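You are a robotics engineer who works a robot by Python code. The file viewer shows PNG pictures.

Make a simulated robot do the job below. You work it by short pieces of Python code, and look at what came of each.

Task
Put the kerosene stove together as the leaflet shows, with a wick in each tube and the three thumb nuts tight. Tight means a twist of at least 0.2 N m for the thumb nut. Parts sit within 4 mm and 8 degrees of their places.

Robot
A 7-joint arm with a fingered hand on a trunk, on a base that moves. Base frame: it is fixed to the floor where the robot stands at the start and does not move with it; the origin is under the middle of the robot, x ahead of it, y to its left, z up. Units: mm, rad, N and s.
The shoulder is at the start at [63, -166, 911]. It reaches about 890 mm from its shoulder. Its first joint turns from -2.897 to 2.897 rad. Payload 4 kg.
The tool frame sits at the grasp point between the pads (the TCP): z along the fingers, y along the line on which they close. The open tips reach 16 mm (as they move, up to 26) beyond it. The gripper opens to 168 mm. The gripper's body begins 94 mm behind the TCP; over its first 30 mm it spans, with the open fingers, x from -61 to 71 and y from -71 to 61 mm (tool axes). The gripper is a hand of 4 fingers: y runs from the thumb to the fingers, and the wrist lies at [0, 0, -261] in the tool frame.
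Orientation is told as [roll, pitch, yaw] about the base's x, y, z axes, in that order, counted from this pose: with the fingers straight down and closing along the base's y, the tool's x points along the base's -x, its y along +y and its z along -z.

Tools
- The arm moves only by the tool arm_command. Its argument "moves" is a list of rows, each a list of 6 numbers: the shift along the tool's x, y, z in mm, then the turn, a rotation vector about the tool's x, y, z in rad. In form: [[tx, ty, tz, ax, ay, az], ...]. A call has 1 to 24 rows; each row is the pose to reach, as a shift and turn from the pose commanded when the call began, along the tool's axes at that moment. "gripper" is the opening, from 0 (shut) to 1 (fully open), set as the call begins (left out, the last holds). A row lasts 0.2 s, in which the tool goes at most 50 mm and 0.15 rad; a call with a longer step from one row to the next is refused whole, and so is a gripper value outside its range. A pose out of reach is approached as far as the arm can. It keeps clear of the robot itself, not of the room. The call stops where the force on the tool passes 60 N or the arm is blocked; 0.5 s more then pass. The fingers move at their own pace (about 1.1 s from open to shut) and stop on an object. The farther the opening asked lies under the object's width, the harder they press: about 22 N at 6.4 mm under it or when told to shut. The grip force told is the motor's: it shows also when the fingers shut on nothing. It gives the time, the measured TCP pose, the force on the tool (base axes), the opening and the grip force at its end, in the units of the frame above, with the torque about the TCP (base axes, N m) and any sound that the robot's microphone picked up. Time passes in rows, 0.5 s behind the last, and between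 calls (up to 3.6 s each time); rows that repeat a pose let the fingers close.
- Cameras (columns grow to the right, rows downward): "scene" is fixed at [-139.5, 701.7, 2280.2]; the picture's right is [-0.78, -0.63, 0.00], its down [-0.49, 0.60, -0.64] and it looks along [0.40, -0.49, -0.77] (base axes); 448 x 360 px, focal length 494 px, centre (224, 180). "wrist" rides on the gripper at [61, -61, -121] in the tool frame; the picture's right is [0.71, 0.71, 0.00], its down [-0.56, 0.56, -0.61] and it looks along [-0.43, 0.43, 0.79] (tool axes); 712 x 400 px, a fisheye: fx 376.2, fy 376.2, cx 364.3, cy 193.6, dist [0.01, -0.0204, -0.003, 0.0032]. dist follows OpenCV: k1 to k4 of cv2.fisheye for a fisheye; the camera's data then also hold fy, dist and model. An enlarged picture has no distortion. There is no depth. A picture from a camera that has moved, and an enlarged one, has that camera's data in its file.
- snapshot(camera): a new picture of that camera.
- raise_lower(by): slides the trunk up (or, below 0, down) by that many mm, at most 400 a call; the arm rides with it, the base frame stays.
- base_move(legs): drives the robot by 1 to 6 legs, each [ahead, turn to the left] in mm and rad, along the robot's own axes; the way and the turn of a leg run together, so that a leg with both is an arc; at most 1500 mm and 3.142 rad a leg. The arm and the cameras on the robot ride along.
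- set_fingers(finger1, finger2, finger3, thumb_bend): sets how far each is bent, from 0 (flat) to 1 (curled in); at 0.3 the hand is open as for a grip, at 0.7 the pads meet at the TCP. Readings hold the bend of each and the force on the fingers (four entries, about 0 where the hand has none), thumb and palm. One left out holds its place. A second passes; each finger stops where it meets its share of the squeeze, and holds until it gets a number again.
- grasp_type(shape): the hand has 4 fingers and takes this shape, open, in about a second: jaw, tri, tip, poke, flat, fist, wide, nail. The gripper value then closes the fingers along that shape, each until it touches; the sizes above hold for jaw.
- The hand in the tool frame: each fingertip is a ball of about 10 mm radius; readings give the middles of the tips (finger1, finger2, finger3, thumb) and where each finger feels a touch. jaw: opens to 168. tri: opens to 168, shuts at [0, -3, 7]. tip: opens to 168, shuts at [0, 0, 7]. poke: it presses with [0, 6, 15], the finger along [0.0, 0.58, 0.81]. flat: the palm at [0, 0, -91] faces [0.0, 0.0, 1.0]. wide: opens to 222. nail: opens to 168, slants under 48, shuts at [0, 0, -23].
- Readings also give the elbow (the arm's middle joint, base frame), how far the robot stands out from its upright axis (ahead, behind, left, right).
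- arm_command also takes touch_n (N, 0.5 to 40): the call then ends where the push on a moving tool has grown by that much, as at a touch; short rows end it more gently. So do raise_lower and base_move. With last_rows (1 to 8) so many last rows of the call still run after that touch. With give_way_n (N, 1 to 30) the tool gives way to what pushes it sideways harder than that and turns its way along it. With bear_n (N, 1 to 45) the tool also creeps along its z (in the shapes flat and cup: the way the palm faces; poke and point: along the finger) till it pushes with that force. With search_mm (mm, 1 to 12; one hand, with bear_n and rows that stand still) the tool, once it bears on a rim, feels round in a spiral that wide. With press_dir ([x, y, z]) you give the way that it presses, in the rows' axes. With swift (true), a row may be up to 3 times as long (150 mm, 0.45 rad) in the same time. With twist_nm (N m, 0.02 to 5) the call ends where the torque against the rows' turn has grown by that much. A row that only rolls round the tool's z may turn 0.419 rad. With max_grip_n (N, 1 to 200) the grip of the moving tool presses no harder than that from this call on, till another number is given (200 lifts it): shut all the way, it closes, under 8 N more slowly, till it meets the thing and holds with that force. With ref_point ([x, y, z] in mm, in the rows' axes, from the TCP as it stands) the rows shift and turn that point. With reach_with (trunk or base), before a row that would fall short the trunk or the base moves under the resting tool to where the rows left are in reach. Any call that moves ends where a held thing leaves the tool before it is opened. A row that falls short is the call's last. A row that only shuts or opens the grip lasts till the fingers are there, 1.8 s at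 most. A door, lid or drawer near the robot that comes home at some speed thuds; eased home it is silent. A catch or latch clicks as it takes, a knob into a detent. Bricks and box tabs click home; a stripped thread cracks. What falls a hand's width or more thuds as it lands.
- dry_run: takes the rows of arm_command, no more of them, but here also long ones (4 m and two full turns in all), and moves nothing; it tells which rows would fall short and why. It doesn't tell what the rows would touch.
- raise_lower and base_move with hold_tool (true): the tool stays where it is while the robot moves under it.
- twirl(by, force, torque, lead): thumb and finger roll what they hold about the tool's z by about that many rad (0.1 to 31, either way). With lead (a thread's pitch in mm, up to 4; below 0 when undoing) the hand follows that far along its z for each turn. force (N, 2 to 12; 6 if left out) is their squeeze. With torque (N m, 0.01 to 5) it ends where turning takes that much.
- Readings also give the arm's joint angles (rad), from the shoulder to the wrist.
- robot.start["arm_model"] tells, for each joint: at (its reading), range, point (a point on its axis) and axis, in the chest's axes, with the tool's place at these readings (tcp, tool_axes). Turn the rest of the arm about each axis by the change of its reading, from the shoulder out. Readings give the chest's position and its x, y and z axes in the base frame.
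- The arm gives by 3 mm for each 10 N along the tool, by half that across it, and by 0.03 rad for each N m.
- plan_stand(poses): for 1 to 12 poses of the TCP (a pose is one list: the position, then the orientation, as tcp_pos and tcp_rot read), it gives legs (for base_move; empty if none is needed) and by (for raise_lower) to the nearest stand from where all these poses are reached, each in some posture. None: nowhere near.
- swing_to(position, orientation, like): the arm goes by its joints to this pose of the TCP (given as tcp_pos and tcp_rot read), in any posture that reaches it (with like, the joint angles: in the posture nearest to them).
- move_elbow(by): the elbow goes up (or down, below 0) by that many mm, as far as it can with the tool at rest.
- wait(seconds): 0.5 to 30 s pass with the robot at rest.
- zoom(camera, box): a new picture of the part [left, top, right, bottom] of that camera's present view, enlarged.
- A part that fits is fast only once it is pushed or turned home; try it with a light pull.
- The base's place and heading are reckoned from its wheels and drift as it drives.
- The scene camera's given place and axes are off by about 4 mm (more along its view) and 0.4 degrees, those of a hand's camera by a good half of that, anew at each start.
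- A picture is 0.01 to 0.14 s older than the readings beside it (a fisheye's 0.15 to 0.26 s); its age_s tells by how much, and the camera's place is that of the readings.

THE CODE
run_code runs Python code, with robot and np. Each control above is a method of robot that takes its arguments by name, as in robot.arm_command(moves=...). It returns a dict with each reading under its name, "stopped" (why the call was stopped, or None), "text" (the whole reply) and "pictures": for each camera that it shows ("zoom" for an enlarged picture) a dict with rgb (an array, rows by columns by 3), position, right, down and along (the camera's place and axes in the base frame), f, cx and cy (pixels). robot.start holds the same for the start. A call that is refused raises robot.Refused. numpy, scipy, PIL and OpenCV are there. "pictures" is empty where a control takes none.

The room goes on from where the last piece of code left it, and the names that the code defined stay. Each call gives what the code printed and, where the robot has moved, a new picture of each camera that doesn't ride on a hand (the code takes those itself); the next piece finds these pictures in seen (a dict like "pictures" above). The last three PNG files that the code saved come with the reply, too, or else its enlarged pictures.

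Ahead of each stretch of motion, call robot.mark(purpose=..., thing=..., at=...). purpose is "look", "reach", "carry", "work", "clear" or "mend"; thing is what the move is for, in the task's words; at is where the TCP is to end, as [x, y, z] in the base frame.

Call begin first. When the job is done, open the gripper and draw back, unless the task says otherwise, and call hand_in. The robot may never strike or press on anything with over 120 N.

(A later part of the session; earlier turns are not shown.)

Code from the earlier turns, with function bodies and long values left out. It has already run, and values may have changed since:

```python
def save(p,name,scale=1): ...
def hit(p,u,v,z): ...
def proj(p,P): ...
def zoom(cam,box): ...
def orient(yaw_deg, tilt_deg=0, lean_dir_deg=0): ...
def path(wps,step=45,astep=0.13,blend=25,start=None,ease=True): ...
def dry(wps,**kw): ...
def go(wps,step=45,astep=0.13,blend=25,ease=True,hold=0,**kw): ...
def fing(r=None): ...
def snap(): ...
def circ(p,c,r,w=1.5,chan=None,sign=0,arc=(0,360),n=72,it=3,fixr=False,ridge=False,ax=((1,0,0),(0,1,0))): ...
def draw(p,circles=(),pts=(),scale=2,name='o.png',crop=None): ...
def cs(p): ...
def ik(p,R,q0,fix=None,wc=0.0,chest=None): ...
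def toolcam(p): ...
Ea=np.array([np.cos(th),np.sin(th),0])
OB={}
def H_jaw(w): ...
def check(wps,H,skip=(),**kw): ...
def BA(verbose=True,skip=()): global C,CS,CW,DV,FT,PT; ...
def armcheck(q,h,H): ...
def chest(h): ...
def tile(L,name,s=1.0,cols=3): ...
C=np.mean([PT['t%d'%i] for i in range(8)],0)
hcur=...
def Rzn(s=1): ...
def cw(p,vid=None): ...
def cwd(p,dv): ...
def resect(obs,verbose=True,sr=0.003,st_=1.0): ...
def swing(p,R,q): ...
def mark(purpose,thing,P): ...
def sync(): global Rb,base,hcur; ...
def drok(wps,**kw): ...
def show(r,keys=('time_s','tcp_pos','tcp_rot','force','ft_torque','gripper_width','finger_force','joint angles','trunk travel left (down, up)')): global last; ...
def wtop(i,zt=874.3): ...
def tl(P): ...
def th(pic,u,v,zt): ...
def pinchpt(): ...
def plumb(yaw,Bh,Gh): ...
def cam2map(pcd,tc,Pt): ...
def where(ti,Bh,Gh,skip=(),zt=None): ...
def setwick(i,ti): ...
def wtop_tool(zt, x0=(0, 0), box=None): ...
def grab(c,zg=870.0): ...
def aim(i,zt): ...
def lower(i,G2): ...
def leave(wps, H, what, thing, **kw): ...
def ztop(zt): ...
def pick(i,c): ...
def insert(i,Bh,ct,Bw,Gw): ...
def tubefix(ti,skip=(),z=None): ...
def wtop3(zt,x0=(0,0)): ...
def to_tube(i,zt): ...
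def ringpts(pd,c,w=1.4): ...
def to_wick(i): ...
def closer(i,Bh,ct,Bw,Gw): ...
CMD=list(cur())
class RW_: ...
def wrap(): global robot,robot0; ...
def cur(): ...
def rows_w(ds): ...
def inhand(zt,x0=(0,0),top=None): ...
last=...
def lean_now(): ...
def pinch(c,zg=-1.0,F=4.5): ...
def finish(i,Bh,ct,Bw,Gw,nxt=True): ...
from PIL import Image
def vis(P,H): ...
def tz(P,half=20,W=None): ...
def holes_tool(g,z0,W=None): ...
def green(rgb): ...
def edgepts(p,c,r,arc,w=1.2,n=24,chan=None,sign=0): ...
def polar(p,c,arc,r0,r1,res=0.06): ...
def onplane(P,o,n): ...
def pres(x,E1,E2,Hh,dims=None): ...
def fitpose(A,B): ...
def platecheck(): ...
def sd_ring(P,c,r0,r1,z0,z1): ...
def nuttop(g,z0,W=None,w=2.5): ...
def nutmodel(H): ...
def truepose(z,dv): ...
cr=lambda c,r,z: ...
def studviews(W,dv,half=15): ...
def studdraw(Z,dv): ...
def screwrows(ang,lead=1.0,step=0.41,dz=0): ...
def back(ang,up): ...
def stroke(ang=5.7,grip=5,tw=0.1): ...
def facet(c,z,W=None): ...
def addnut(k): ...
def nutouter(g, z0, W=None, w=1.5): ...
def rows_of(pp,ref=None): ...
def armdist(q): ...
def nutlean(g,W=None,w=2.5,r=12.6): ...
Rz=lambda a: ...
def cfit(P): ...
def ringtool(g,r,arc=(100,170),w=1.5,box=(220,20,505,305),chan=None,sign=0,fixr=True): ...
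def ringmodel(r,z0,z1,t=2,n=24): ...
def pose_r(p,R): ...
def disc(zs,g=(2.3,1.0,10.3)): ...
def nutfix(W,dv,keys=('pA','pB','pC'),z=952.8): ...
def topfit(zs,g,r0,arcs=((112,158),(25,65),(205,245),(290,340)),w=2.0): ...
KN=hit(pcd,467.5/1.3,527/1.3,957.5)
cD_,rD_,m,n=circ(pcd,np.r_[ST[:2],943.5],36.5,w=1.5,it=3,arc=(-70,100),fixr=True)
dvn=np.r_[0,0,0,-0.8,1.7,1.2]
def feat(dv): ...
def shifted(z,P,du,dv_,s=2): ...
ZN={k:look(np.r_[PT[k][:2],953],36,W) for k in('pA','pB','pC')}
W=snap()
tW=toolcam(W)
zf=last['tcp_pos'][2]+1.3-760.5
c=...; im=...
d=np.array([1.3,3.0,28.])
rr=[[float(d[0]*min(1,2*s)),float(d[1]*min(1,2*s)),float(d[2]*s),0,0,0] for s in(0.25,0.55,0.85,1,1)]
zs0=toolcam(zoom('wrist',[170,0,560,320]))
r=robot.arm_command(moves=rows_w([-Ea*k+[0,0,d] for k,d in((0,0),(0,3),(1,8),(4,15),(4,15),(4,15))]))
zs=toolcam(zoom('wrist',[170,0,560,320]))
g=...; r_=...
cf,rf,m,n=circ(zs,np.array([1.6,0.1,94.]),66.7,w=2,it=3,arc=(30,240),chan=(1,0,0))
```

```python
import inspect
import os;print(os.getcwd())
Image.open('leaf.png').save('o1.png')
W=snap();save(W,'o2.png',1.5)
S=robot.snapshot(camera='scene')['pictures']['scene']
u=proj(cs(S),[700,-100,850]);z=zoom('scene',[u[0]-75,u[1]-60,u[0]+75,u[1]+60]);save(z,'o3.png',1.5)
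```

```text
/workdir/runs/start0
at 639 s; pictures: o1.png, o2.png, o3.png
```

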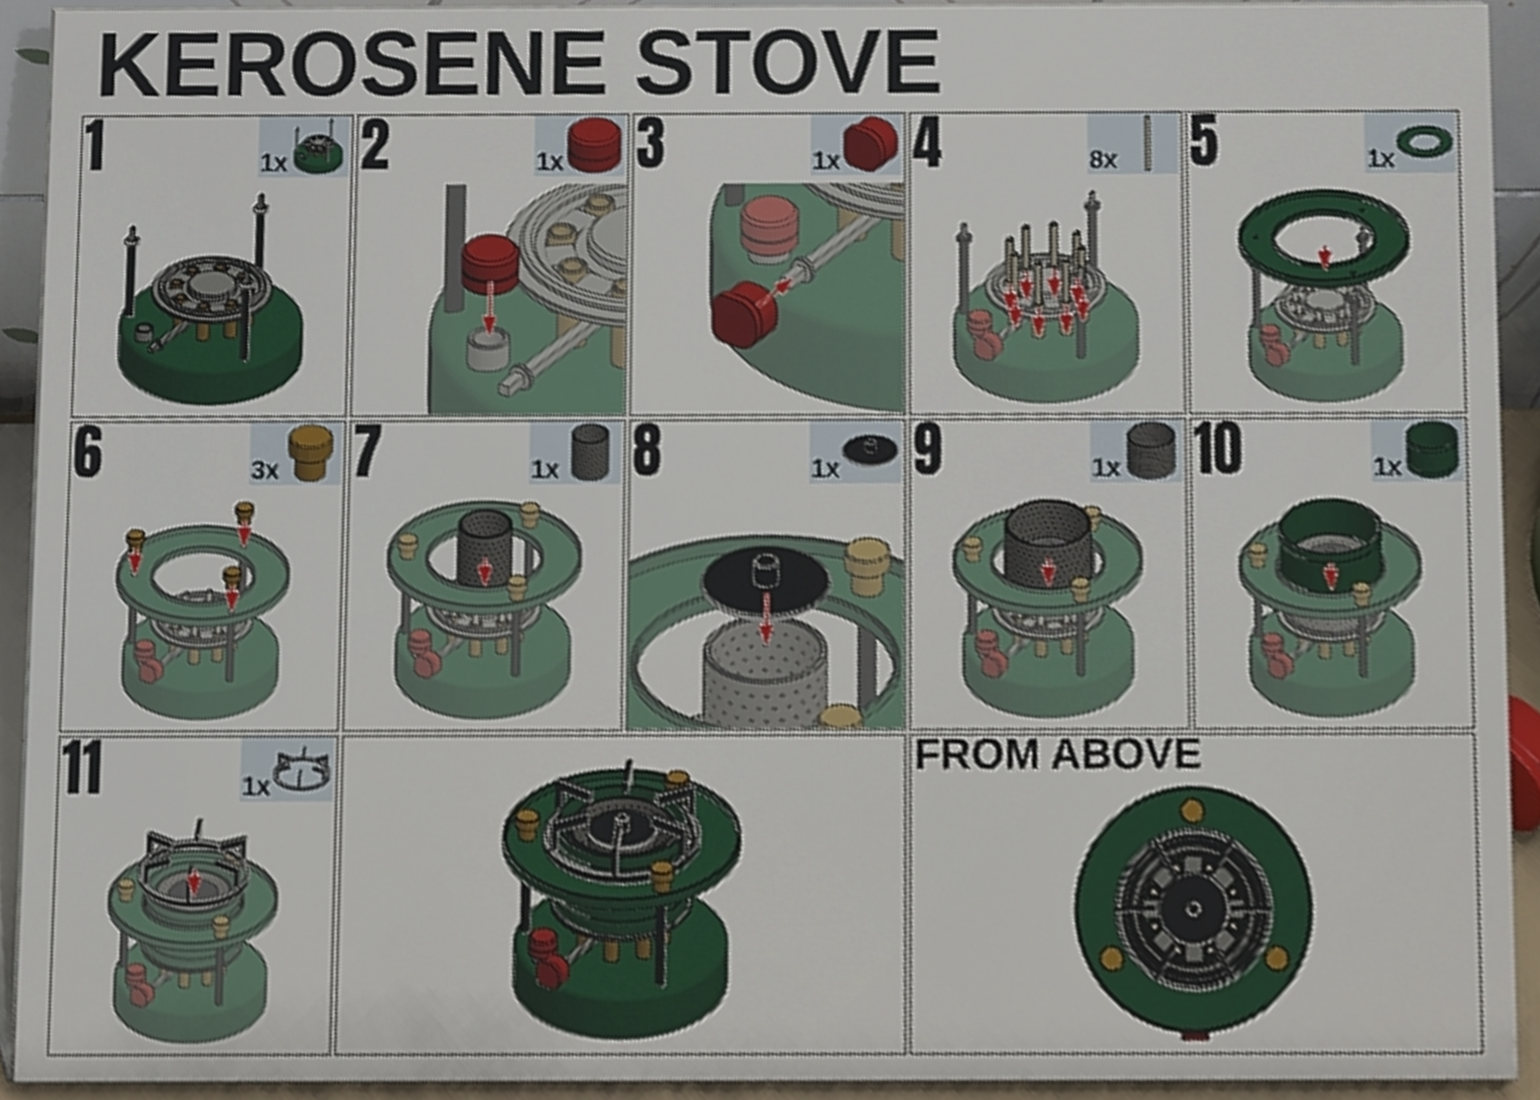

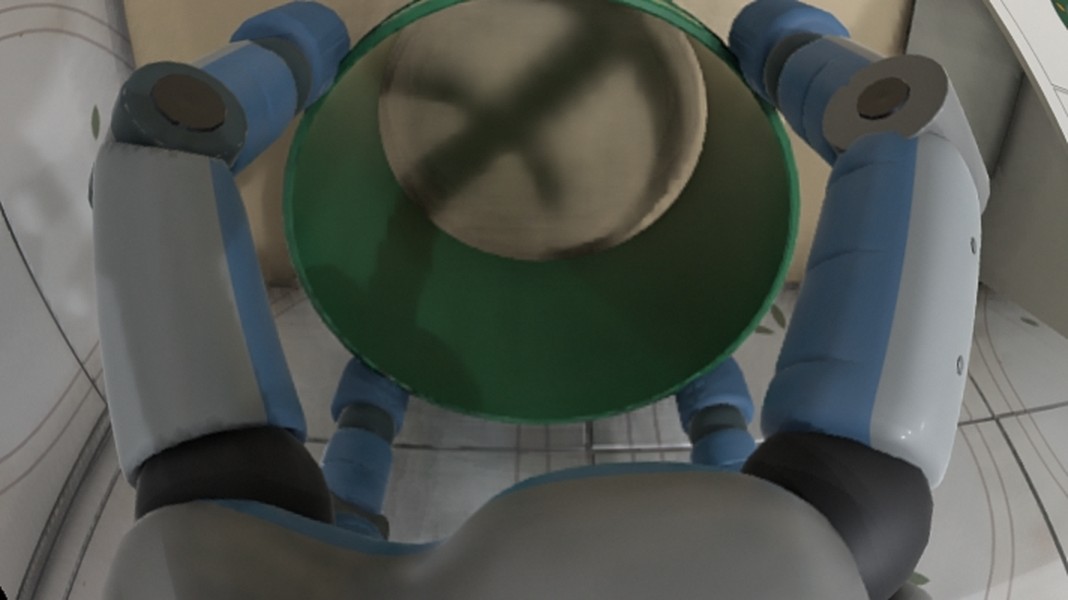

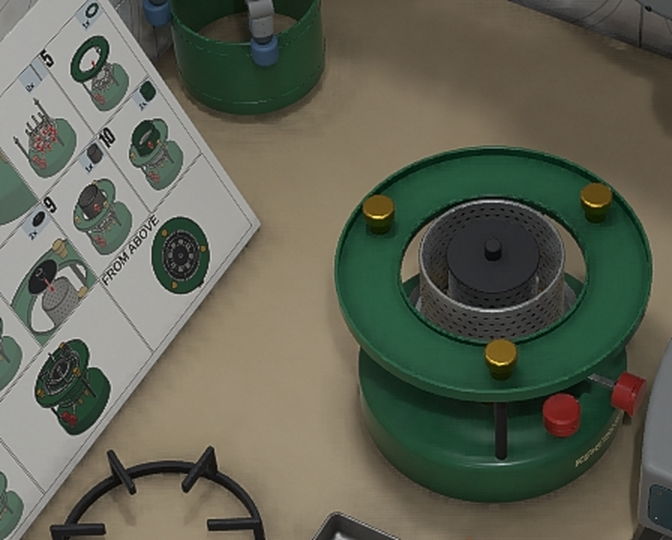

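```python
wrap();sync()
SB=np.array([1.6,-0.2,94.])
OB.pop('drum',None)
HD=np.vstack([H_jaw(143),ringmodel(70.6,3,94,2,32)+np.array([1.5,0,0,0])])
p,R=cur();print(p,np.degrees(np.arctan2(-R[1,0],-R[0,0])),C,CMD[0])
Rs=orient(-31.3)
Cz=np.r_[C[:2],0]
T=np.r_[(Cz-Rs@SB)[:2]+[1.3,-2.2],1066]
print(T)
wps=[([925,-292,892],R),([800,-262,975],Rs),([720,-215,1066],Rs),(T,Rs)]
check(wps,HD,blend=40)
dry(wps,blend=40,step=35)
q=np.array(last['joint angles'])
for pp,RR in path(wps+[(T-[0,0,112],Rs)],step=40,blend=40):
    q,e=ik(pp,RR,q,wc=0.0,chest=chest(hcur));print(pp.round(0),q.round(2),round(e,1),armcheck(q,hcur,HD))
```

```text
[ 980.88 -284.85  867.5 ] -32.40057935792165 [ 559.8  -135.53  862.35] [ 981.31 -284.72  868.16]
[ 562.57 -138.39 1066.  ]
[('sleeveI', (13.0, [621.0, -167.0, 1066.0])), ('plate', (13.9, [743.0, -229.0, 1040.0])), ('table', (15.4, [975.0, -286.0, 870.0])), ('NpA', (18.0, [675.0, -193.0, 1066.0])), ('NpB', (24.3, [563.0, -138.0, 1066.0]))]
16 rows every row is in reach

[ 962. -287.  876.] [ 0.8  -0.71  0.97  1.02 -0.    1.15 -0.87] 0.0 {'room': 20, 'things': 38, 'self': 311}
[ 928. -289.  893.] [ 0.9  -0.84  0.84  1.2  -0.    1.1  -0.84] 0.0 {'room': 37, 'things': 72, 'self': 319}
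[ 895. -285.  912.] [ 0.97 -0.95  0.72  1.35 -0.    1.08 -0.81] 0.0 {'room': 56, 'things': 75, 'self': 326}
[ 864. -277.  933.] [ 1.02 -1.04  0.6   1.47 -0.    1.07 -0.77] 0.0 {'room': 77, 'things': 69, 'self': 334}
[ 833. -270.  953.] [ 1.06 -1.13  0.49  1.57 -0.    1.08 -0.73] 0.0 {'room': 97, 'things': 73, 'self': 317}
[ 803. -261.  976.] [ 1.09 -1.2   0.38  1.65 -0.    1.11 -0.69] 0.0 {'room': 120, 'things': 64, 'self': 290}
[ 777. -249. 1001.] [ 1.1  -1.26  0.29  1.7  -0.    1.16 -0.64] 0.0 {'room': 145, 'things': 48, 'self': 267}
[ 754. -235. 1028.] [ 1.09 -1.31  0.2   1.72 -0.    1.22 -0.58] 0.0 {'room': 150, 'things': 21, 'self': 247}
[ 729. -220. 1052.] [ 1.08 -1.37  0.12  1.74 -0.    1.29 -0.51] 0.0 {'room': 151, 'things': 22, 'self': 228}
[ 697. -204. 1065.] [ 1.07 -1.45  0.03  1.79 -0.    1.32 -0.42] 0.0 {'room': 151, 'things': 24, 'self': 203}
[ 663. -187. 1066.] [ 1.07 -1.55 -0.03  1.86 -0.    1.31 -0.32] 0.0 {'room': 152, 'things': 18, 'self': 174}
[ 628. -170. 1066.] [ 1.05 -1.65 -0.09  1.93 -0.    1.31 -0.2 ] 0.0 {'room': 153, 'things': 13, 'self': 145}
[ 594. -154. 1066.] [ 1.03 -1.76 -0.14  1.98 -0.    1.31 -0.07] 0.0 {'room': 155, 'things': 18, 'self': 117}
[ 566. -140. 1047.] [ 1.01 -1.85 -0.15  2.05 -0.    1.24  0.04] 0.0 {'room': 156, 'things': 6, 'self': 88}
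[ 563. -138. 1009.] [ 1.03 -1.88 -0.1   2.14 -0.    1.1   0.05] 0.0 {'room': 153, 'things': 4, 'self': 82}
[ 563. -138.  971.] [ 1.04 -1.89 -0.03  2.21 -0.    0.96  0.05] 0.0 {'room': 115, 'things': 0, 'self': 82}
[ 563. -138.  954.] [ 1.04 -1.89  0.    2.24 -0.    0.9   0.05] 0.0 {'room': 98, 'things': -2, 'self': 82}
at 639 s; pictures: scene
```

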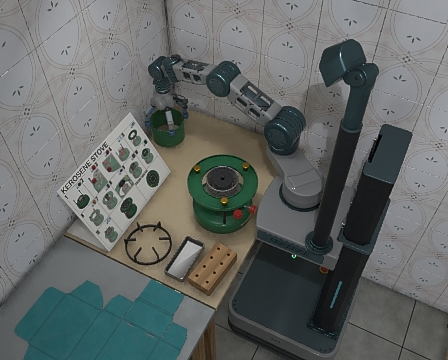

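```python
T1=np.r_[T[:2],1040]
wps=[([925,-292,895],R),([810,-268,990],Rs),([730,-222,1070],Rs),(np.r_[T[:2],1070],Rs),(T1,Rs)]
check(wps,HD,blend=22);drok(wps,blend=22,step=32)
mark('carry','drum',np.r_[T[:2],954])
r=go(wps,step=32,blend=22);fing()
W=snap();save(W,'o2.png',1.5)
print(ZN.keys(),dvn,KN,cD_,PT)
```

```text
[('sleeveO', (6.5, [563.0, -138.0, 1040.0])), ('table', (15.6, [975.0, -286.0, 870.0])), ('sleeveI', (17.0, [622.0, -168.0, 1070.0])), ('NpA', (22.0, [664.0, -189.0, 1070.0])), ('plate', (27.3, [752.0, -235.0, 1048.0]))]
stopped: None | time_s=642.7 tcp_po=[560.6, -135.1, 1039.4] tcp_ro=[0.0, -0.005, -0.549] force=[0.2, 0.0, -1.8] ft_tor=[0.01, -0.02, -0.01] grippe=136.4 finger=8.8 joint =[1.086, -1.936, -0.093, 2.028, 0.012, 1.206, 0.044] trunk =[-589.0, 1.0]
{'gripper_width': 136.4, 'finger_force': 8.8, 'shape': 'jaw', 'bend': [0.38, 0.38, 0.38, 0.38], 'finger forces': [7.7, 8.3, 7.5, 0.0, 7.5, 0.0], 'fingertips': [[75.4, -0.1, 7.2], [-0.3, 77.3, 6.8], [-77.1, 0.1, 6.3], [0.4, -76.0, 6.7]], 'touch': [[70.0, 0.8, 4.9], [-1.4, 71.0, 3.7], [-69.7, 0.1, 4.6], [1.2, -69.0, 5.6]]}
dict_keys(['pA', 'pB', 'pC', 's']) [ 0.   0.   0.  -0.8  1.7  1.2] [ 560.18 -137.61  957.5 ] [ 560.87 -137.32  943.5 ] {'t0': array([ 586.39, -171.83,  862.35]), 't1': array([ 552.94, -180.01,  862.35]), 't2': array([ 523.5 , -162.13,  862.35]), 't3': array([ 515.33, -128.67,  862.35]), 't4': array([533.2 , -99.23, 862.35]), 't5': array([566.66, -91.06, 862.35]), 't6': array([ 596.1 , -108.94,  862.35]), 't7': array([ 604.27, -142.39,  862.35]), 'neck': array([ 469.97, -114.51,  831.11]), 'pA': array([ 656.94, -111.8 ,  940.8 ]), 'pB': array([ 531.78, -231.53,  940.8 ]), 'pC': array([490.67, -63.27, 940.8 ]), 'sp': array([ 436.23, -165.91,  837.41]), 'n1': array([727.4,  25.5, 784.5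]), 'n2': array([749.4, -53.8, 784.5]), 'n3': array([ 732.4, -151.1,  784.5]), 'w0': array([443.61,  25.74, 873.91]), 'w1': array([402.09,  21.87, 874.59]), 'w2': array([440.03,  67.42, 874.21]), 'w3': array([398.16,  63.69, 874.78]), 'w4': array([436.11, 109.31, 875.01]), 'w5': array([394.29, 105.27, 875.2 ]), 'w6': array([435.2 , 150.64, 875.24]), 'w7': array([393.6 , 146.48, 875.26]), 'h2': array([ 707.25, -435.59,  762.23]), 'h3': array([ 758.03, -270.04,  762.59]), 'h1': array([ 874.98, -396.29,  763.22]), 'lf': array([ 840.59, -144.48,  760.59]), 'blkb': array([382.28,  -1.8 , 761.09]), 'blkt': array([382.6 ,  -1.2 , 803.89]), 'cap': array([ 794.35, -174.97,  780.78]), 'capH': array([ 454.19, -114.96,  890.25])}
at 643 s; pictures: scene, o2.png
```

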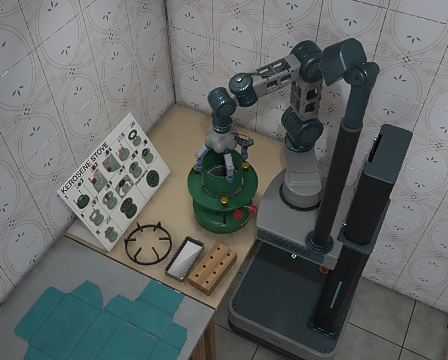

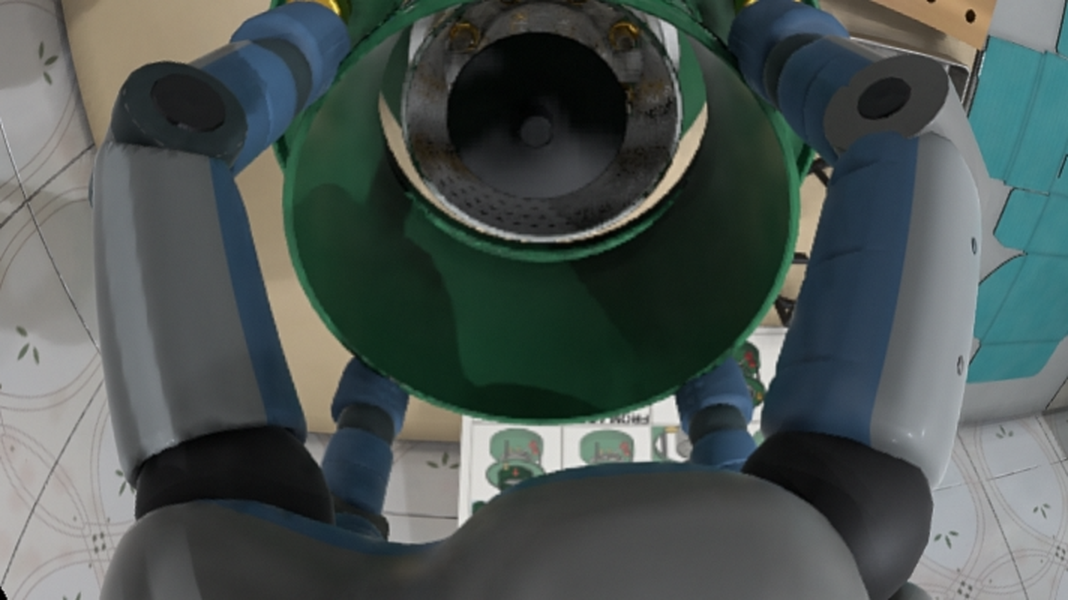

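```python
zb=zoom('wrist',[240,0,480,200]);zt=toolcam(zb)
print(zb['rgb'].shape)
p,R=cur();print(p)
zc=cwd(zb,dvn)
im1=draw(zc,[(np.r_[C[:2],947.3],57.5),(np.r_[C[0]-0.75,C[1],933.5],72.9),(cD_,36.5),(KN,7)],[],2,None)
im2=draw(zt,[(SB,66.6)],[],2,None)
Image.fromarray(im1).save('o1.png');Image.fromarray(im2).save('o2.png');save(zb,'o3.png',2)
print(truepose(zb,dvn))
```

```text
(712, 712, 3)
[ 563.04 -136.71 1039.4 ]
(array([ 562.  , -135.54, 1040.87]), array([[-0.85,  0.52,  0.01],
       [ 0.52,  0.85, -0.  ],
       [-0.01,  0.  , -1.  ]]))
at 643 s; pictures: o1.png, o2.png, o3.png
```

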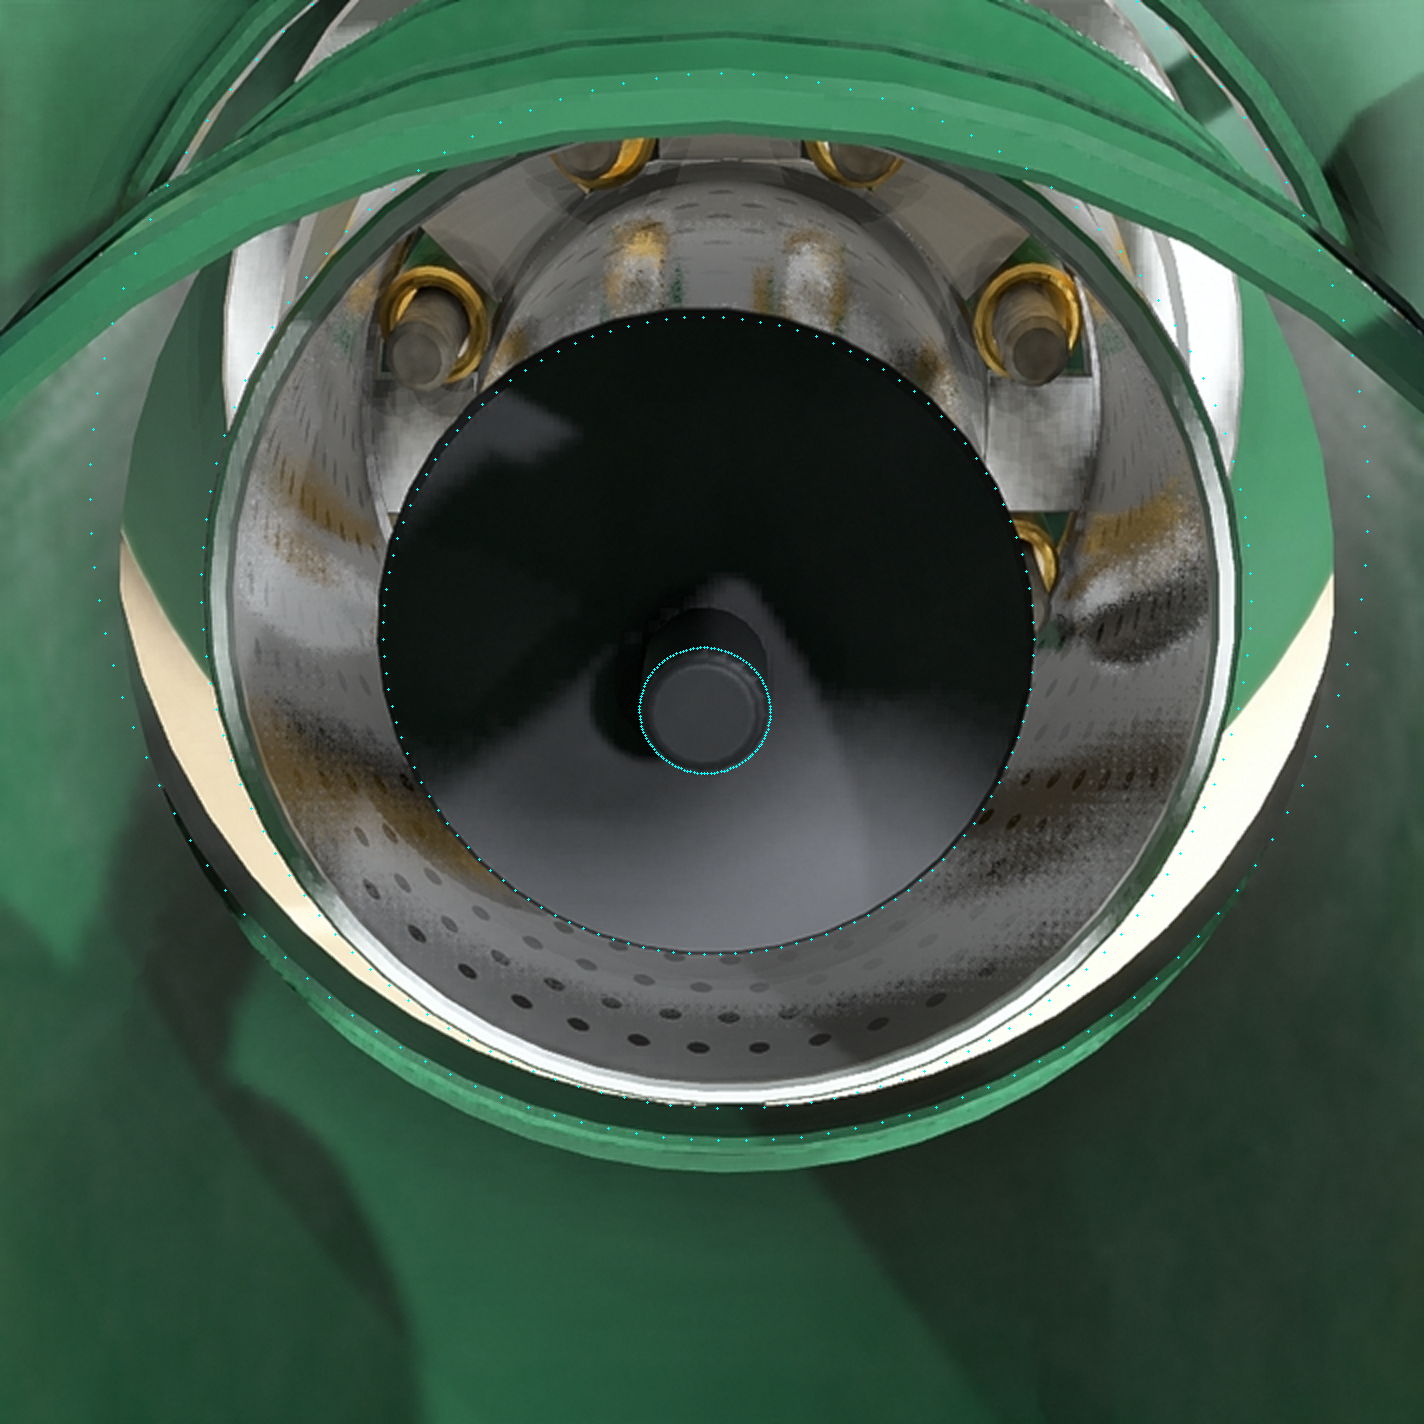

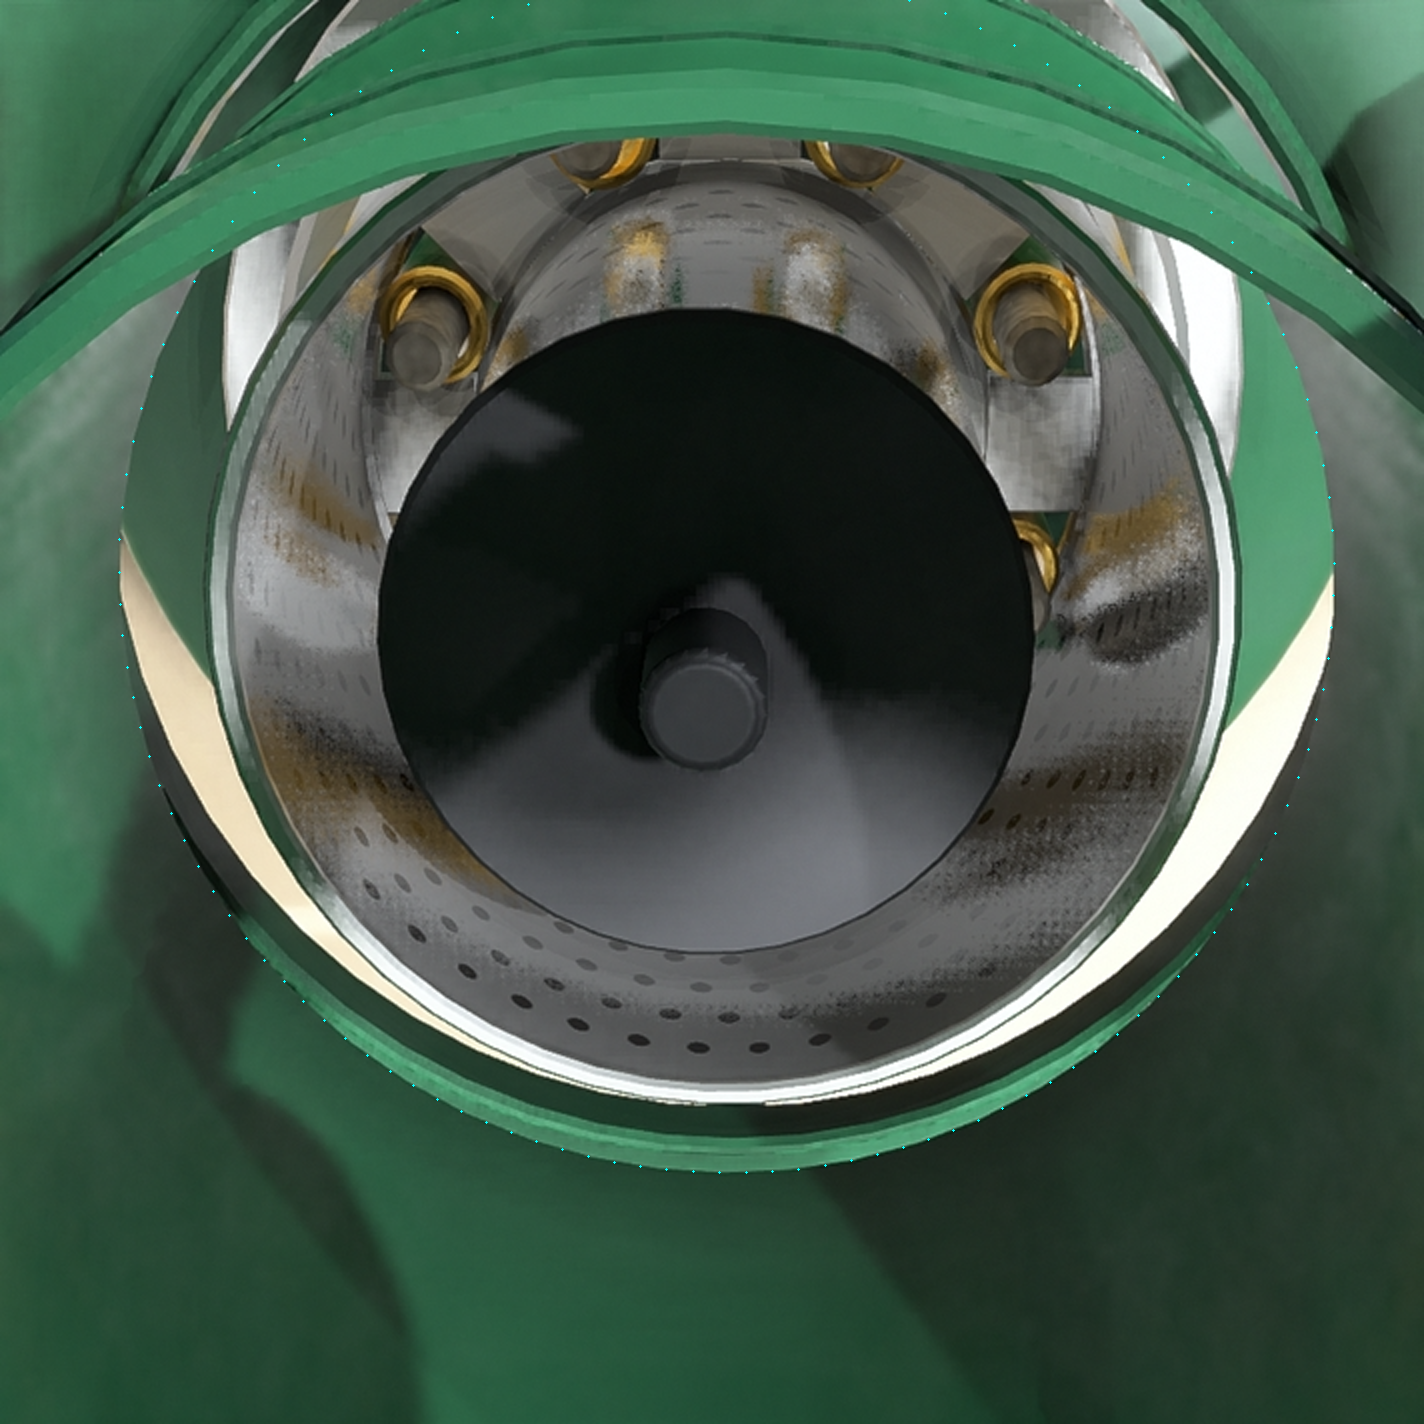

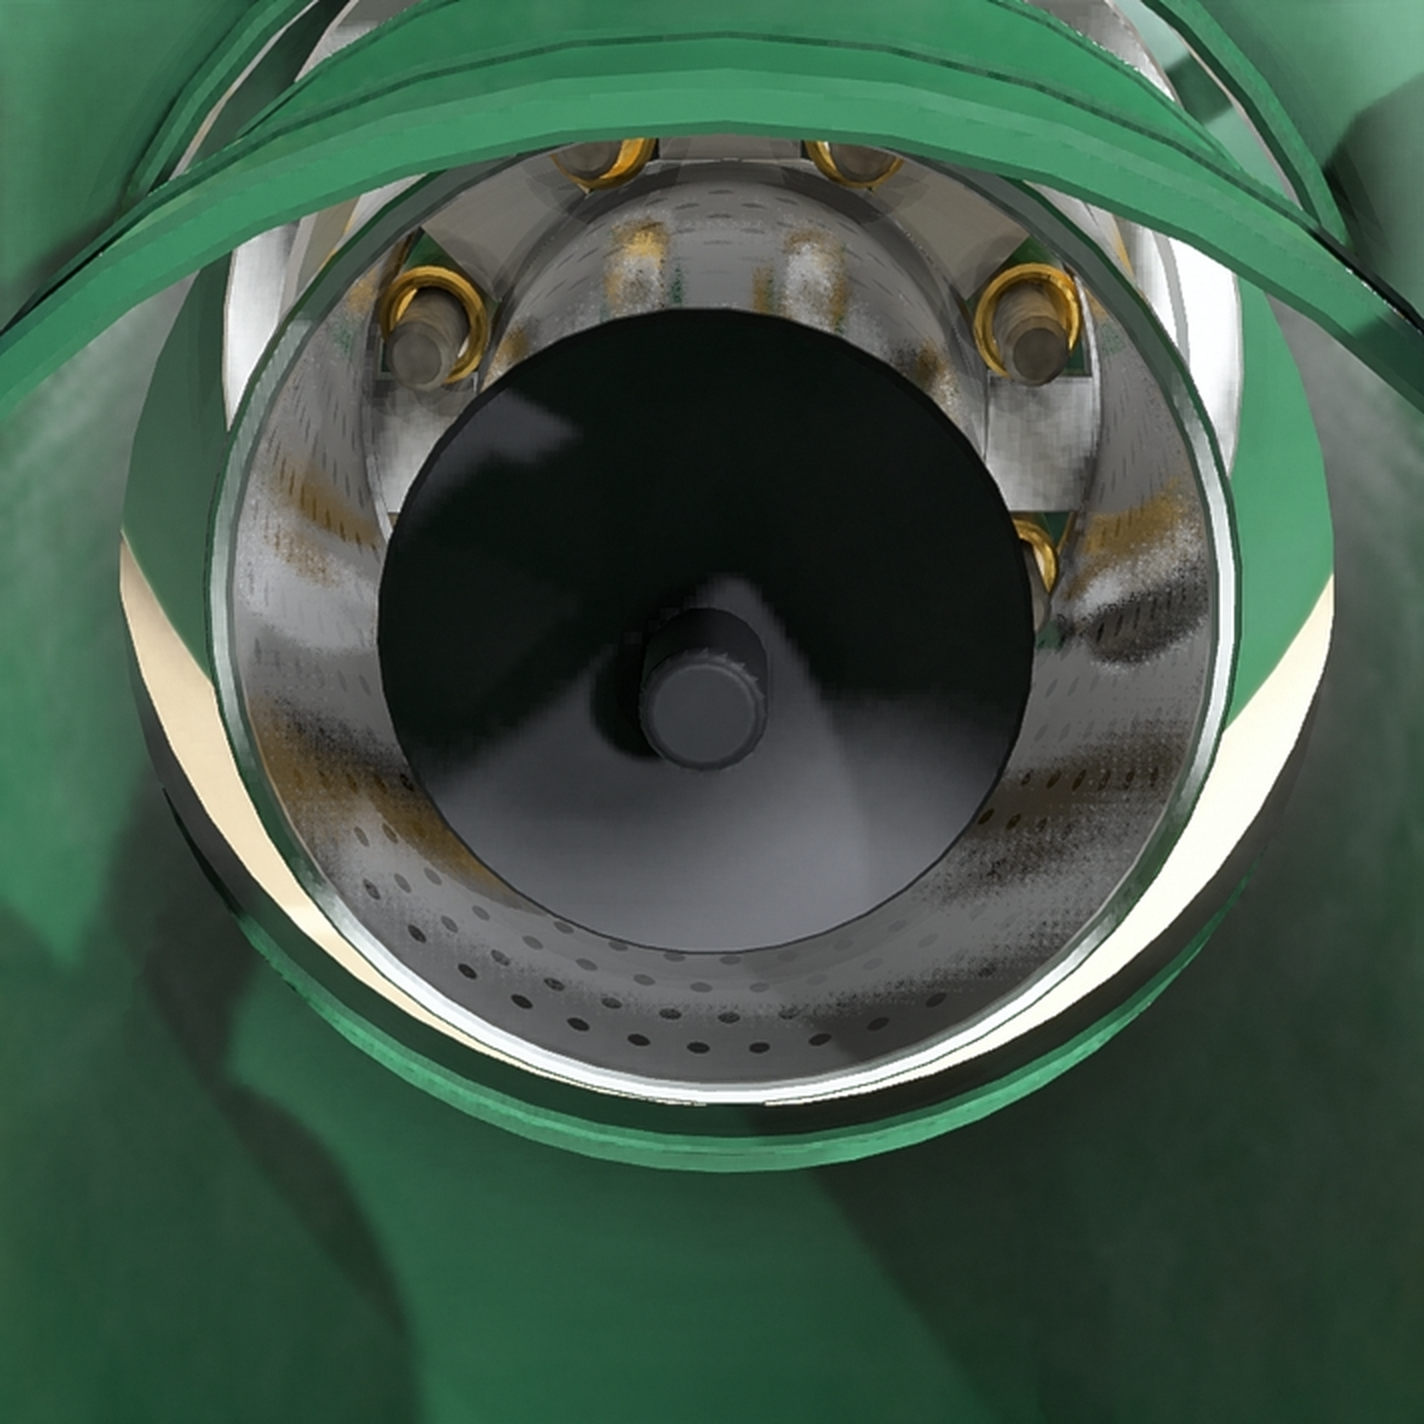

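```python
np.set_printoptions(precision=3,suppress=True)
pt,Rt=truepose(zb,dvn);print(pt,Rt[:,2]);F=pt+Rt@SB;print('foot',F,F[:2]-C[:2],'top',pt+Rt@np.array([1.2,0.4,3]))
print('foot fit',circ(zt,SB,66.6,w=1.0,arc=(20,250)))
print('disc',circ(zc,cD_,36.9,w=1.2),cD_)
print('sleeve',circ(zc,np.r_[C[:2],947.3],57.8,w=1.0,arc=(-110,140)))
print('lip',circ(zc,np.r_[C[:2],933.5],72.9,w=1.5,arc=(-25,50),fixr=True,sign=1))
wrap();print(CMD[0],CMD[1][:,2])
np.set_printoptions(precision=2,suppress=True)
```

```text
[ 561.998 -135.536 1040.871] [ 0.005 -0.003 -1.   ]
foot [ 561.01  -135.154  946.863] [1.211 0.377] top [ 561.199 -134.577 1037.863]
foot fit (array([ 1.674, -0.239, 94.   ]), np.float64(66.50669309743293), 0.048442805539636424, 69)
disc (array([ 560.263, -137.753,  943.5  ]), np.float64(36.68172814477846), 0.06761671906267708, 72) [ 560.873 -137.324  943.5  ]
sleeve (array([ 559.846, -135.455,  947.3  ]), np.float64(57.156892354758476), 0.14119764422648018, 40)
lip (array([ 558.875, -133.444,  933.5  ]), 72.9, 0.28481389566155, 62)
[ 562.665 -138.055 1039.88 ] [ 0.001 -0.001 -1.   ]
at 643 s; pictures: none, as the robot has not moved
```

```python
mark('carry','drum',[561,-138,953])
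ds=[[-1.0,-0.25,-2],[-1.6,-0.4,-6]]+[[-1.6,-0.4,-z_] for z_ in np.linspace(11,76,14)]
r=robot.arm_command(moves=rows_w(ds),touch_n=3.0);show(r);print(r['text'].split('\n')[-1]);fing()
zb=zoom('wrist',[190,0,540,290]);zt=toolcam(zb);zc=cwd(zb,dvn)
im1=draw(zc,[(np.r_[C[:2],947.3],57.2),(np.array([560.26,-137.75,943.5]),36.7),(KN,7)],[],2,None)
Image.fromarray(im1).save('o1.png');W=snap();save(W,'o2.png',1.5)
pt,Rt=truepose(zb,dvn);F=pt+Rt@SB;print('foot',F,F[:2]-C[:2],'top',pt+Rt@np.array([1.2,0.4,3]))
```

```text
stopped: None | time_s=646.5 tcp_po=[559.7, -135.5, 963.8] tcp_ro=[0.0, -0.005, -0.549] force=[-0.2, -0.6, -2.0] ft_tor=[-0.01, 0.0, 0.0] grippe=136.3 finger=9.2 joint =[1.093, -1.943, 0.016, 2.192, 0.005, 0.932, 0.052] trunk =[-589.0, 1.0]
stops so far: 2
{'gripper_width': 136.3, 'finger_force': 9.2, 'shape': 'jaw', 'bend': [0.38, 0.38, 0.38, 0.38], 'finger forces': [7.8, 8.2, 7.6, 0.0, 6.4, 0.0], 'fingertips': [[75.4, -0.1, 7.2], [-0.3, 77.3, 6.8], [-77.1, 0.1, 6.3], [0.4, -76.0, 6.7]], 'touch': [[70.1, 1.5, 4.6], [-1.3, 70.4, 3.6], [-69.6, -0.8, 5.5], [1.5, -69.8, 5.2]]}
foot [ 559.76 -134.2   870.93] [-0.04  1.33] top [ 560.16 -133.9   961.93]
at 646 s; pictures: scene, o1.png, o2.png
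```

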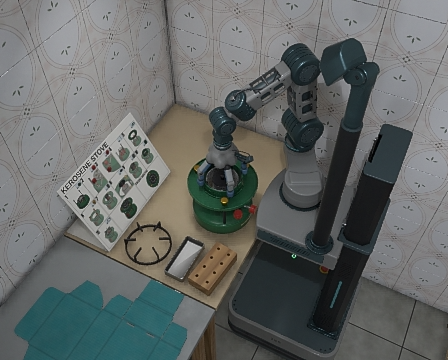

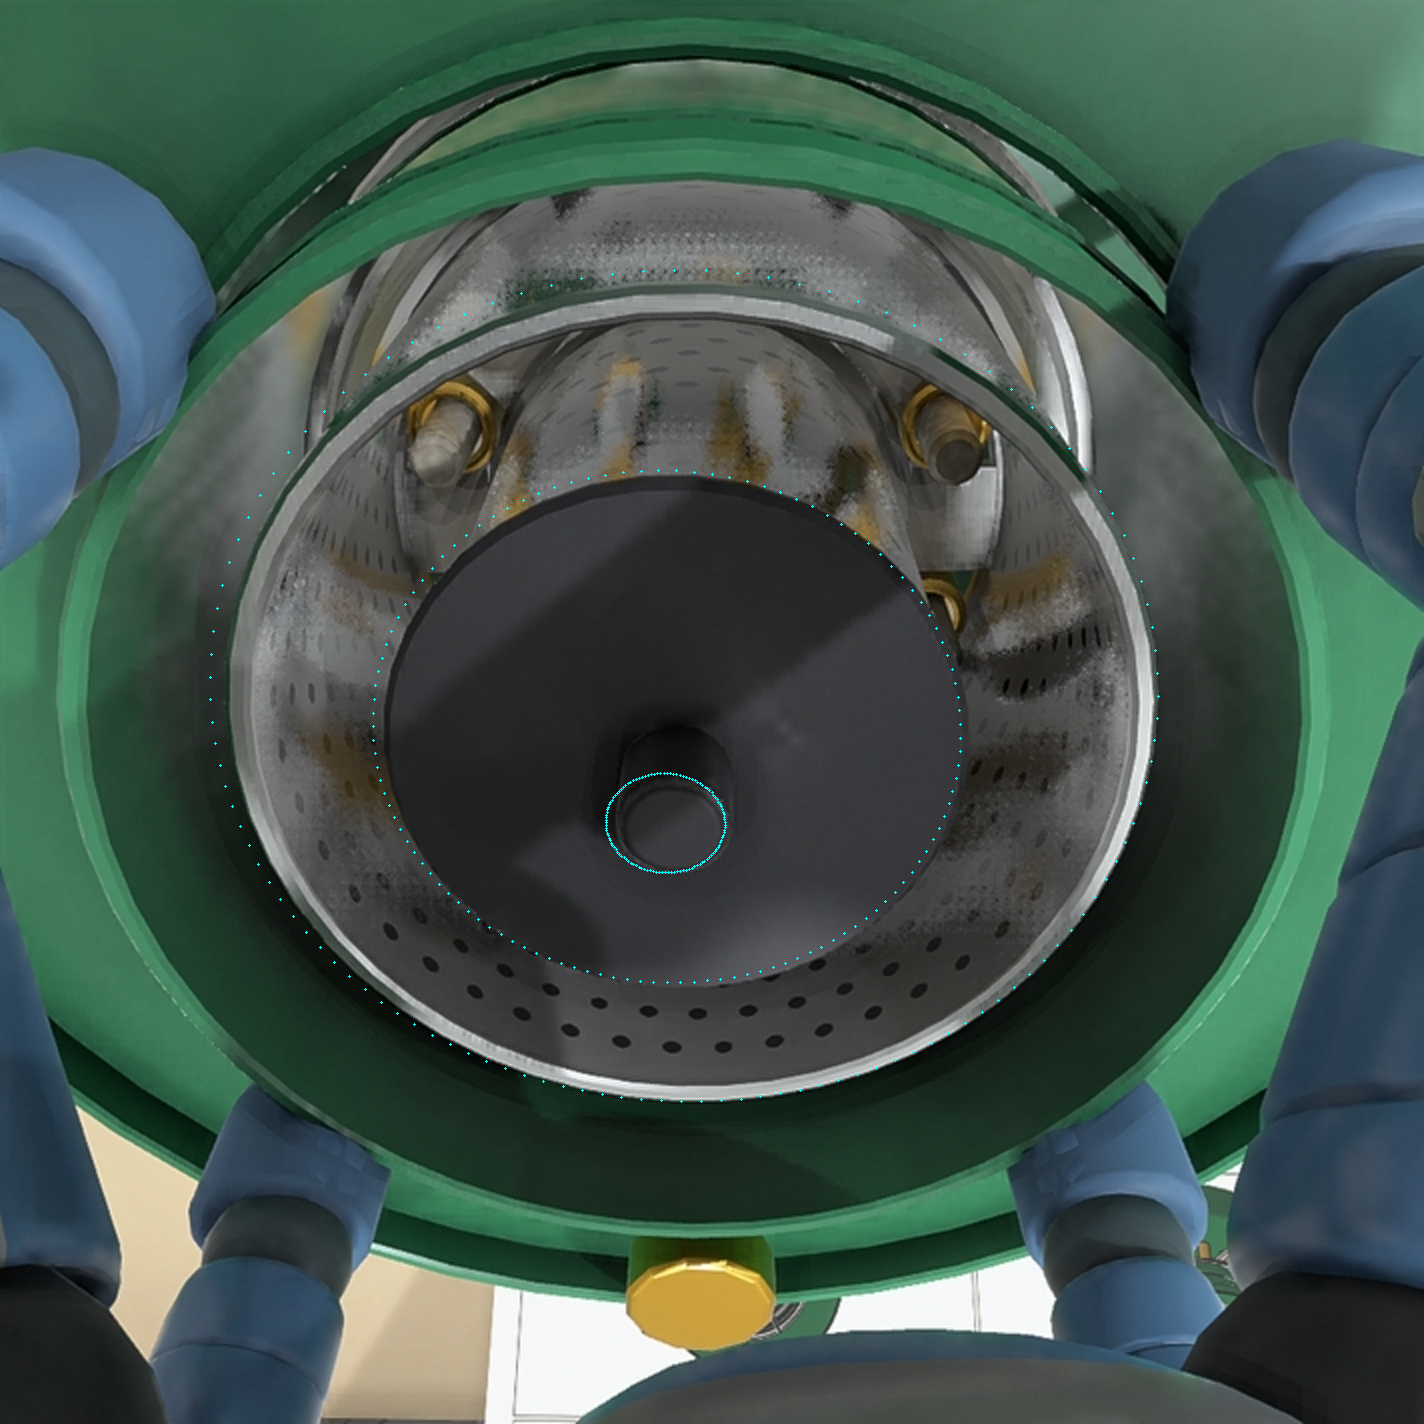

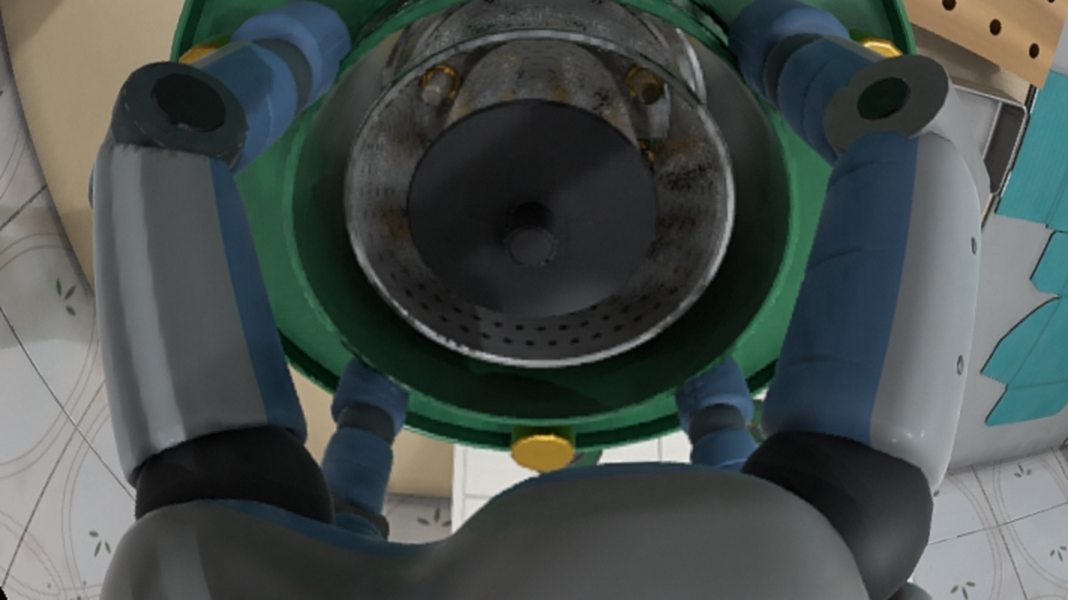

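```python
print('disc',circ(zc,[560.3,-137,943.5],36.5,w=1.6),'sleeve',circ(zc,np.r_[C[:2]+[0,1],947.3],56.2,w=1.2,arc=(-90,120)))
r=robot.arm_command(moves=rows_w([[0,0,-z_] for z_ in (3,6,8,9.5,11,12.5,14)]),touch_n=3.0);show(r);print(r['text'].split('\n')[-1]);fing()
zb=zoom('wrist',[190,0,540,290]);zt=toolcam(zb);zc=cwd(zb,dvn)
im1=draw(zc,[(np.r_[C[:2],947.3],57.2),(np.array([560.26,-137.75,943.5]),36.7),(KN,7),(np.r_[PT['pA'][:2],953.2],12.7)],[],2,None)
Image.fromarray(im1).save('o1.png')
pt,Rt=truepose(zb,dvn);F=pt+Rt@SB;print('foot',F,F[:2]-C[:2],'top',pt+Rt@np.array([1.2,0.4,3]))
```

```text
disc (array([ 560.62, -136.4 ,  943.5 ]), np.float64(36.78451156237804), 0.09519219610375629, 68) sleeve (array([ 560.52, -134.48,  947.3 ]), np.float64(56.07981281575361), 0.0508347689351325, 72)
tracker reset
stopped: stopped in row 7: the force on the tool changed by as much a | time_s=648.3 tcp_po=[559.2, -135.5, 954.0] tcp_ro=[0.0, -0.005, -0.549] force=[0.1, 1.0, -2.4] ft_tor=[-0.01, -0.01, 0.01] grippe=136.2 finger=9.0 joint =[1.091, -1.943, 0.033, 2.21, 0.005, 0.897, 0.054] trunk =[-588.0, 2.0]
stopped in row 7: the force on the tool changed by as much as was asked; the commanded pose now lies on the row's line, as far along as the tool got
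{'gripper_width': 136.2, 'finger_force': 9.0, 'shape': 'jaw', 'bend': [0.38, 0.38, 0.38, 0.38], 'finger forces': [8.2, 7.8, 7.1, 0.0, 6.6, 0.0], 'fingertips': [[75.4, -0.1, 7.2], [-0.3, 77.3, 6.8], [-77.1, 0.1, 6.3], [0.4, -76.0, 6.7]], 'touch': [[68.5, 0.6, 5.1], [-0.8, 70.0, 3.7], [-70.0, -1.7, 4.3], [1.1, -69.9, 5.2]]}
foot [ 558.55 -134.1   861.1 ] [-1.25  1.43] top [ 558.77 -133.83  952.1 ]
at 648 s; pictures: scene, o1.png
```

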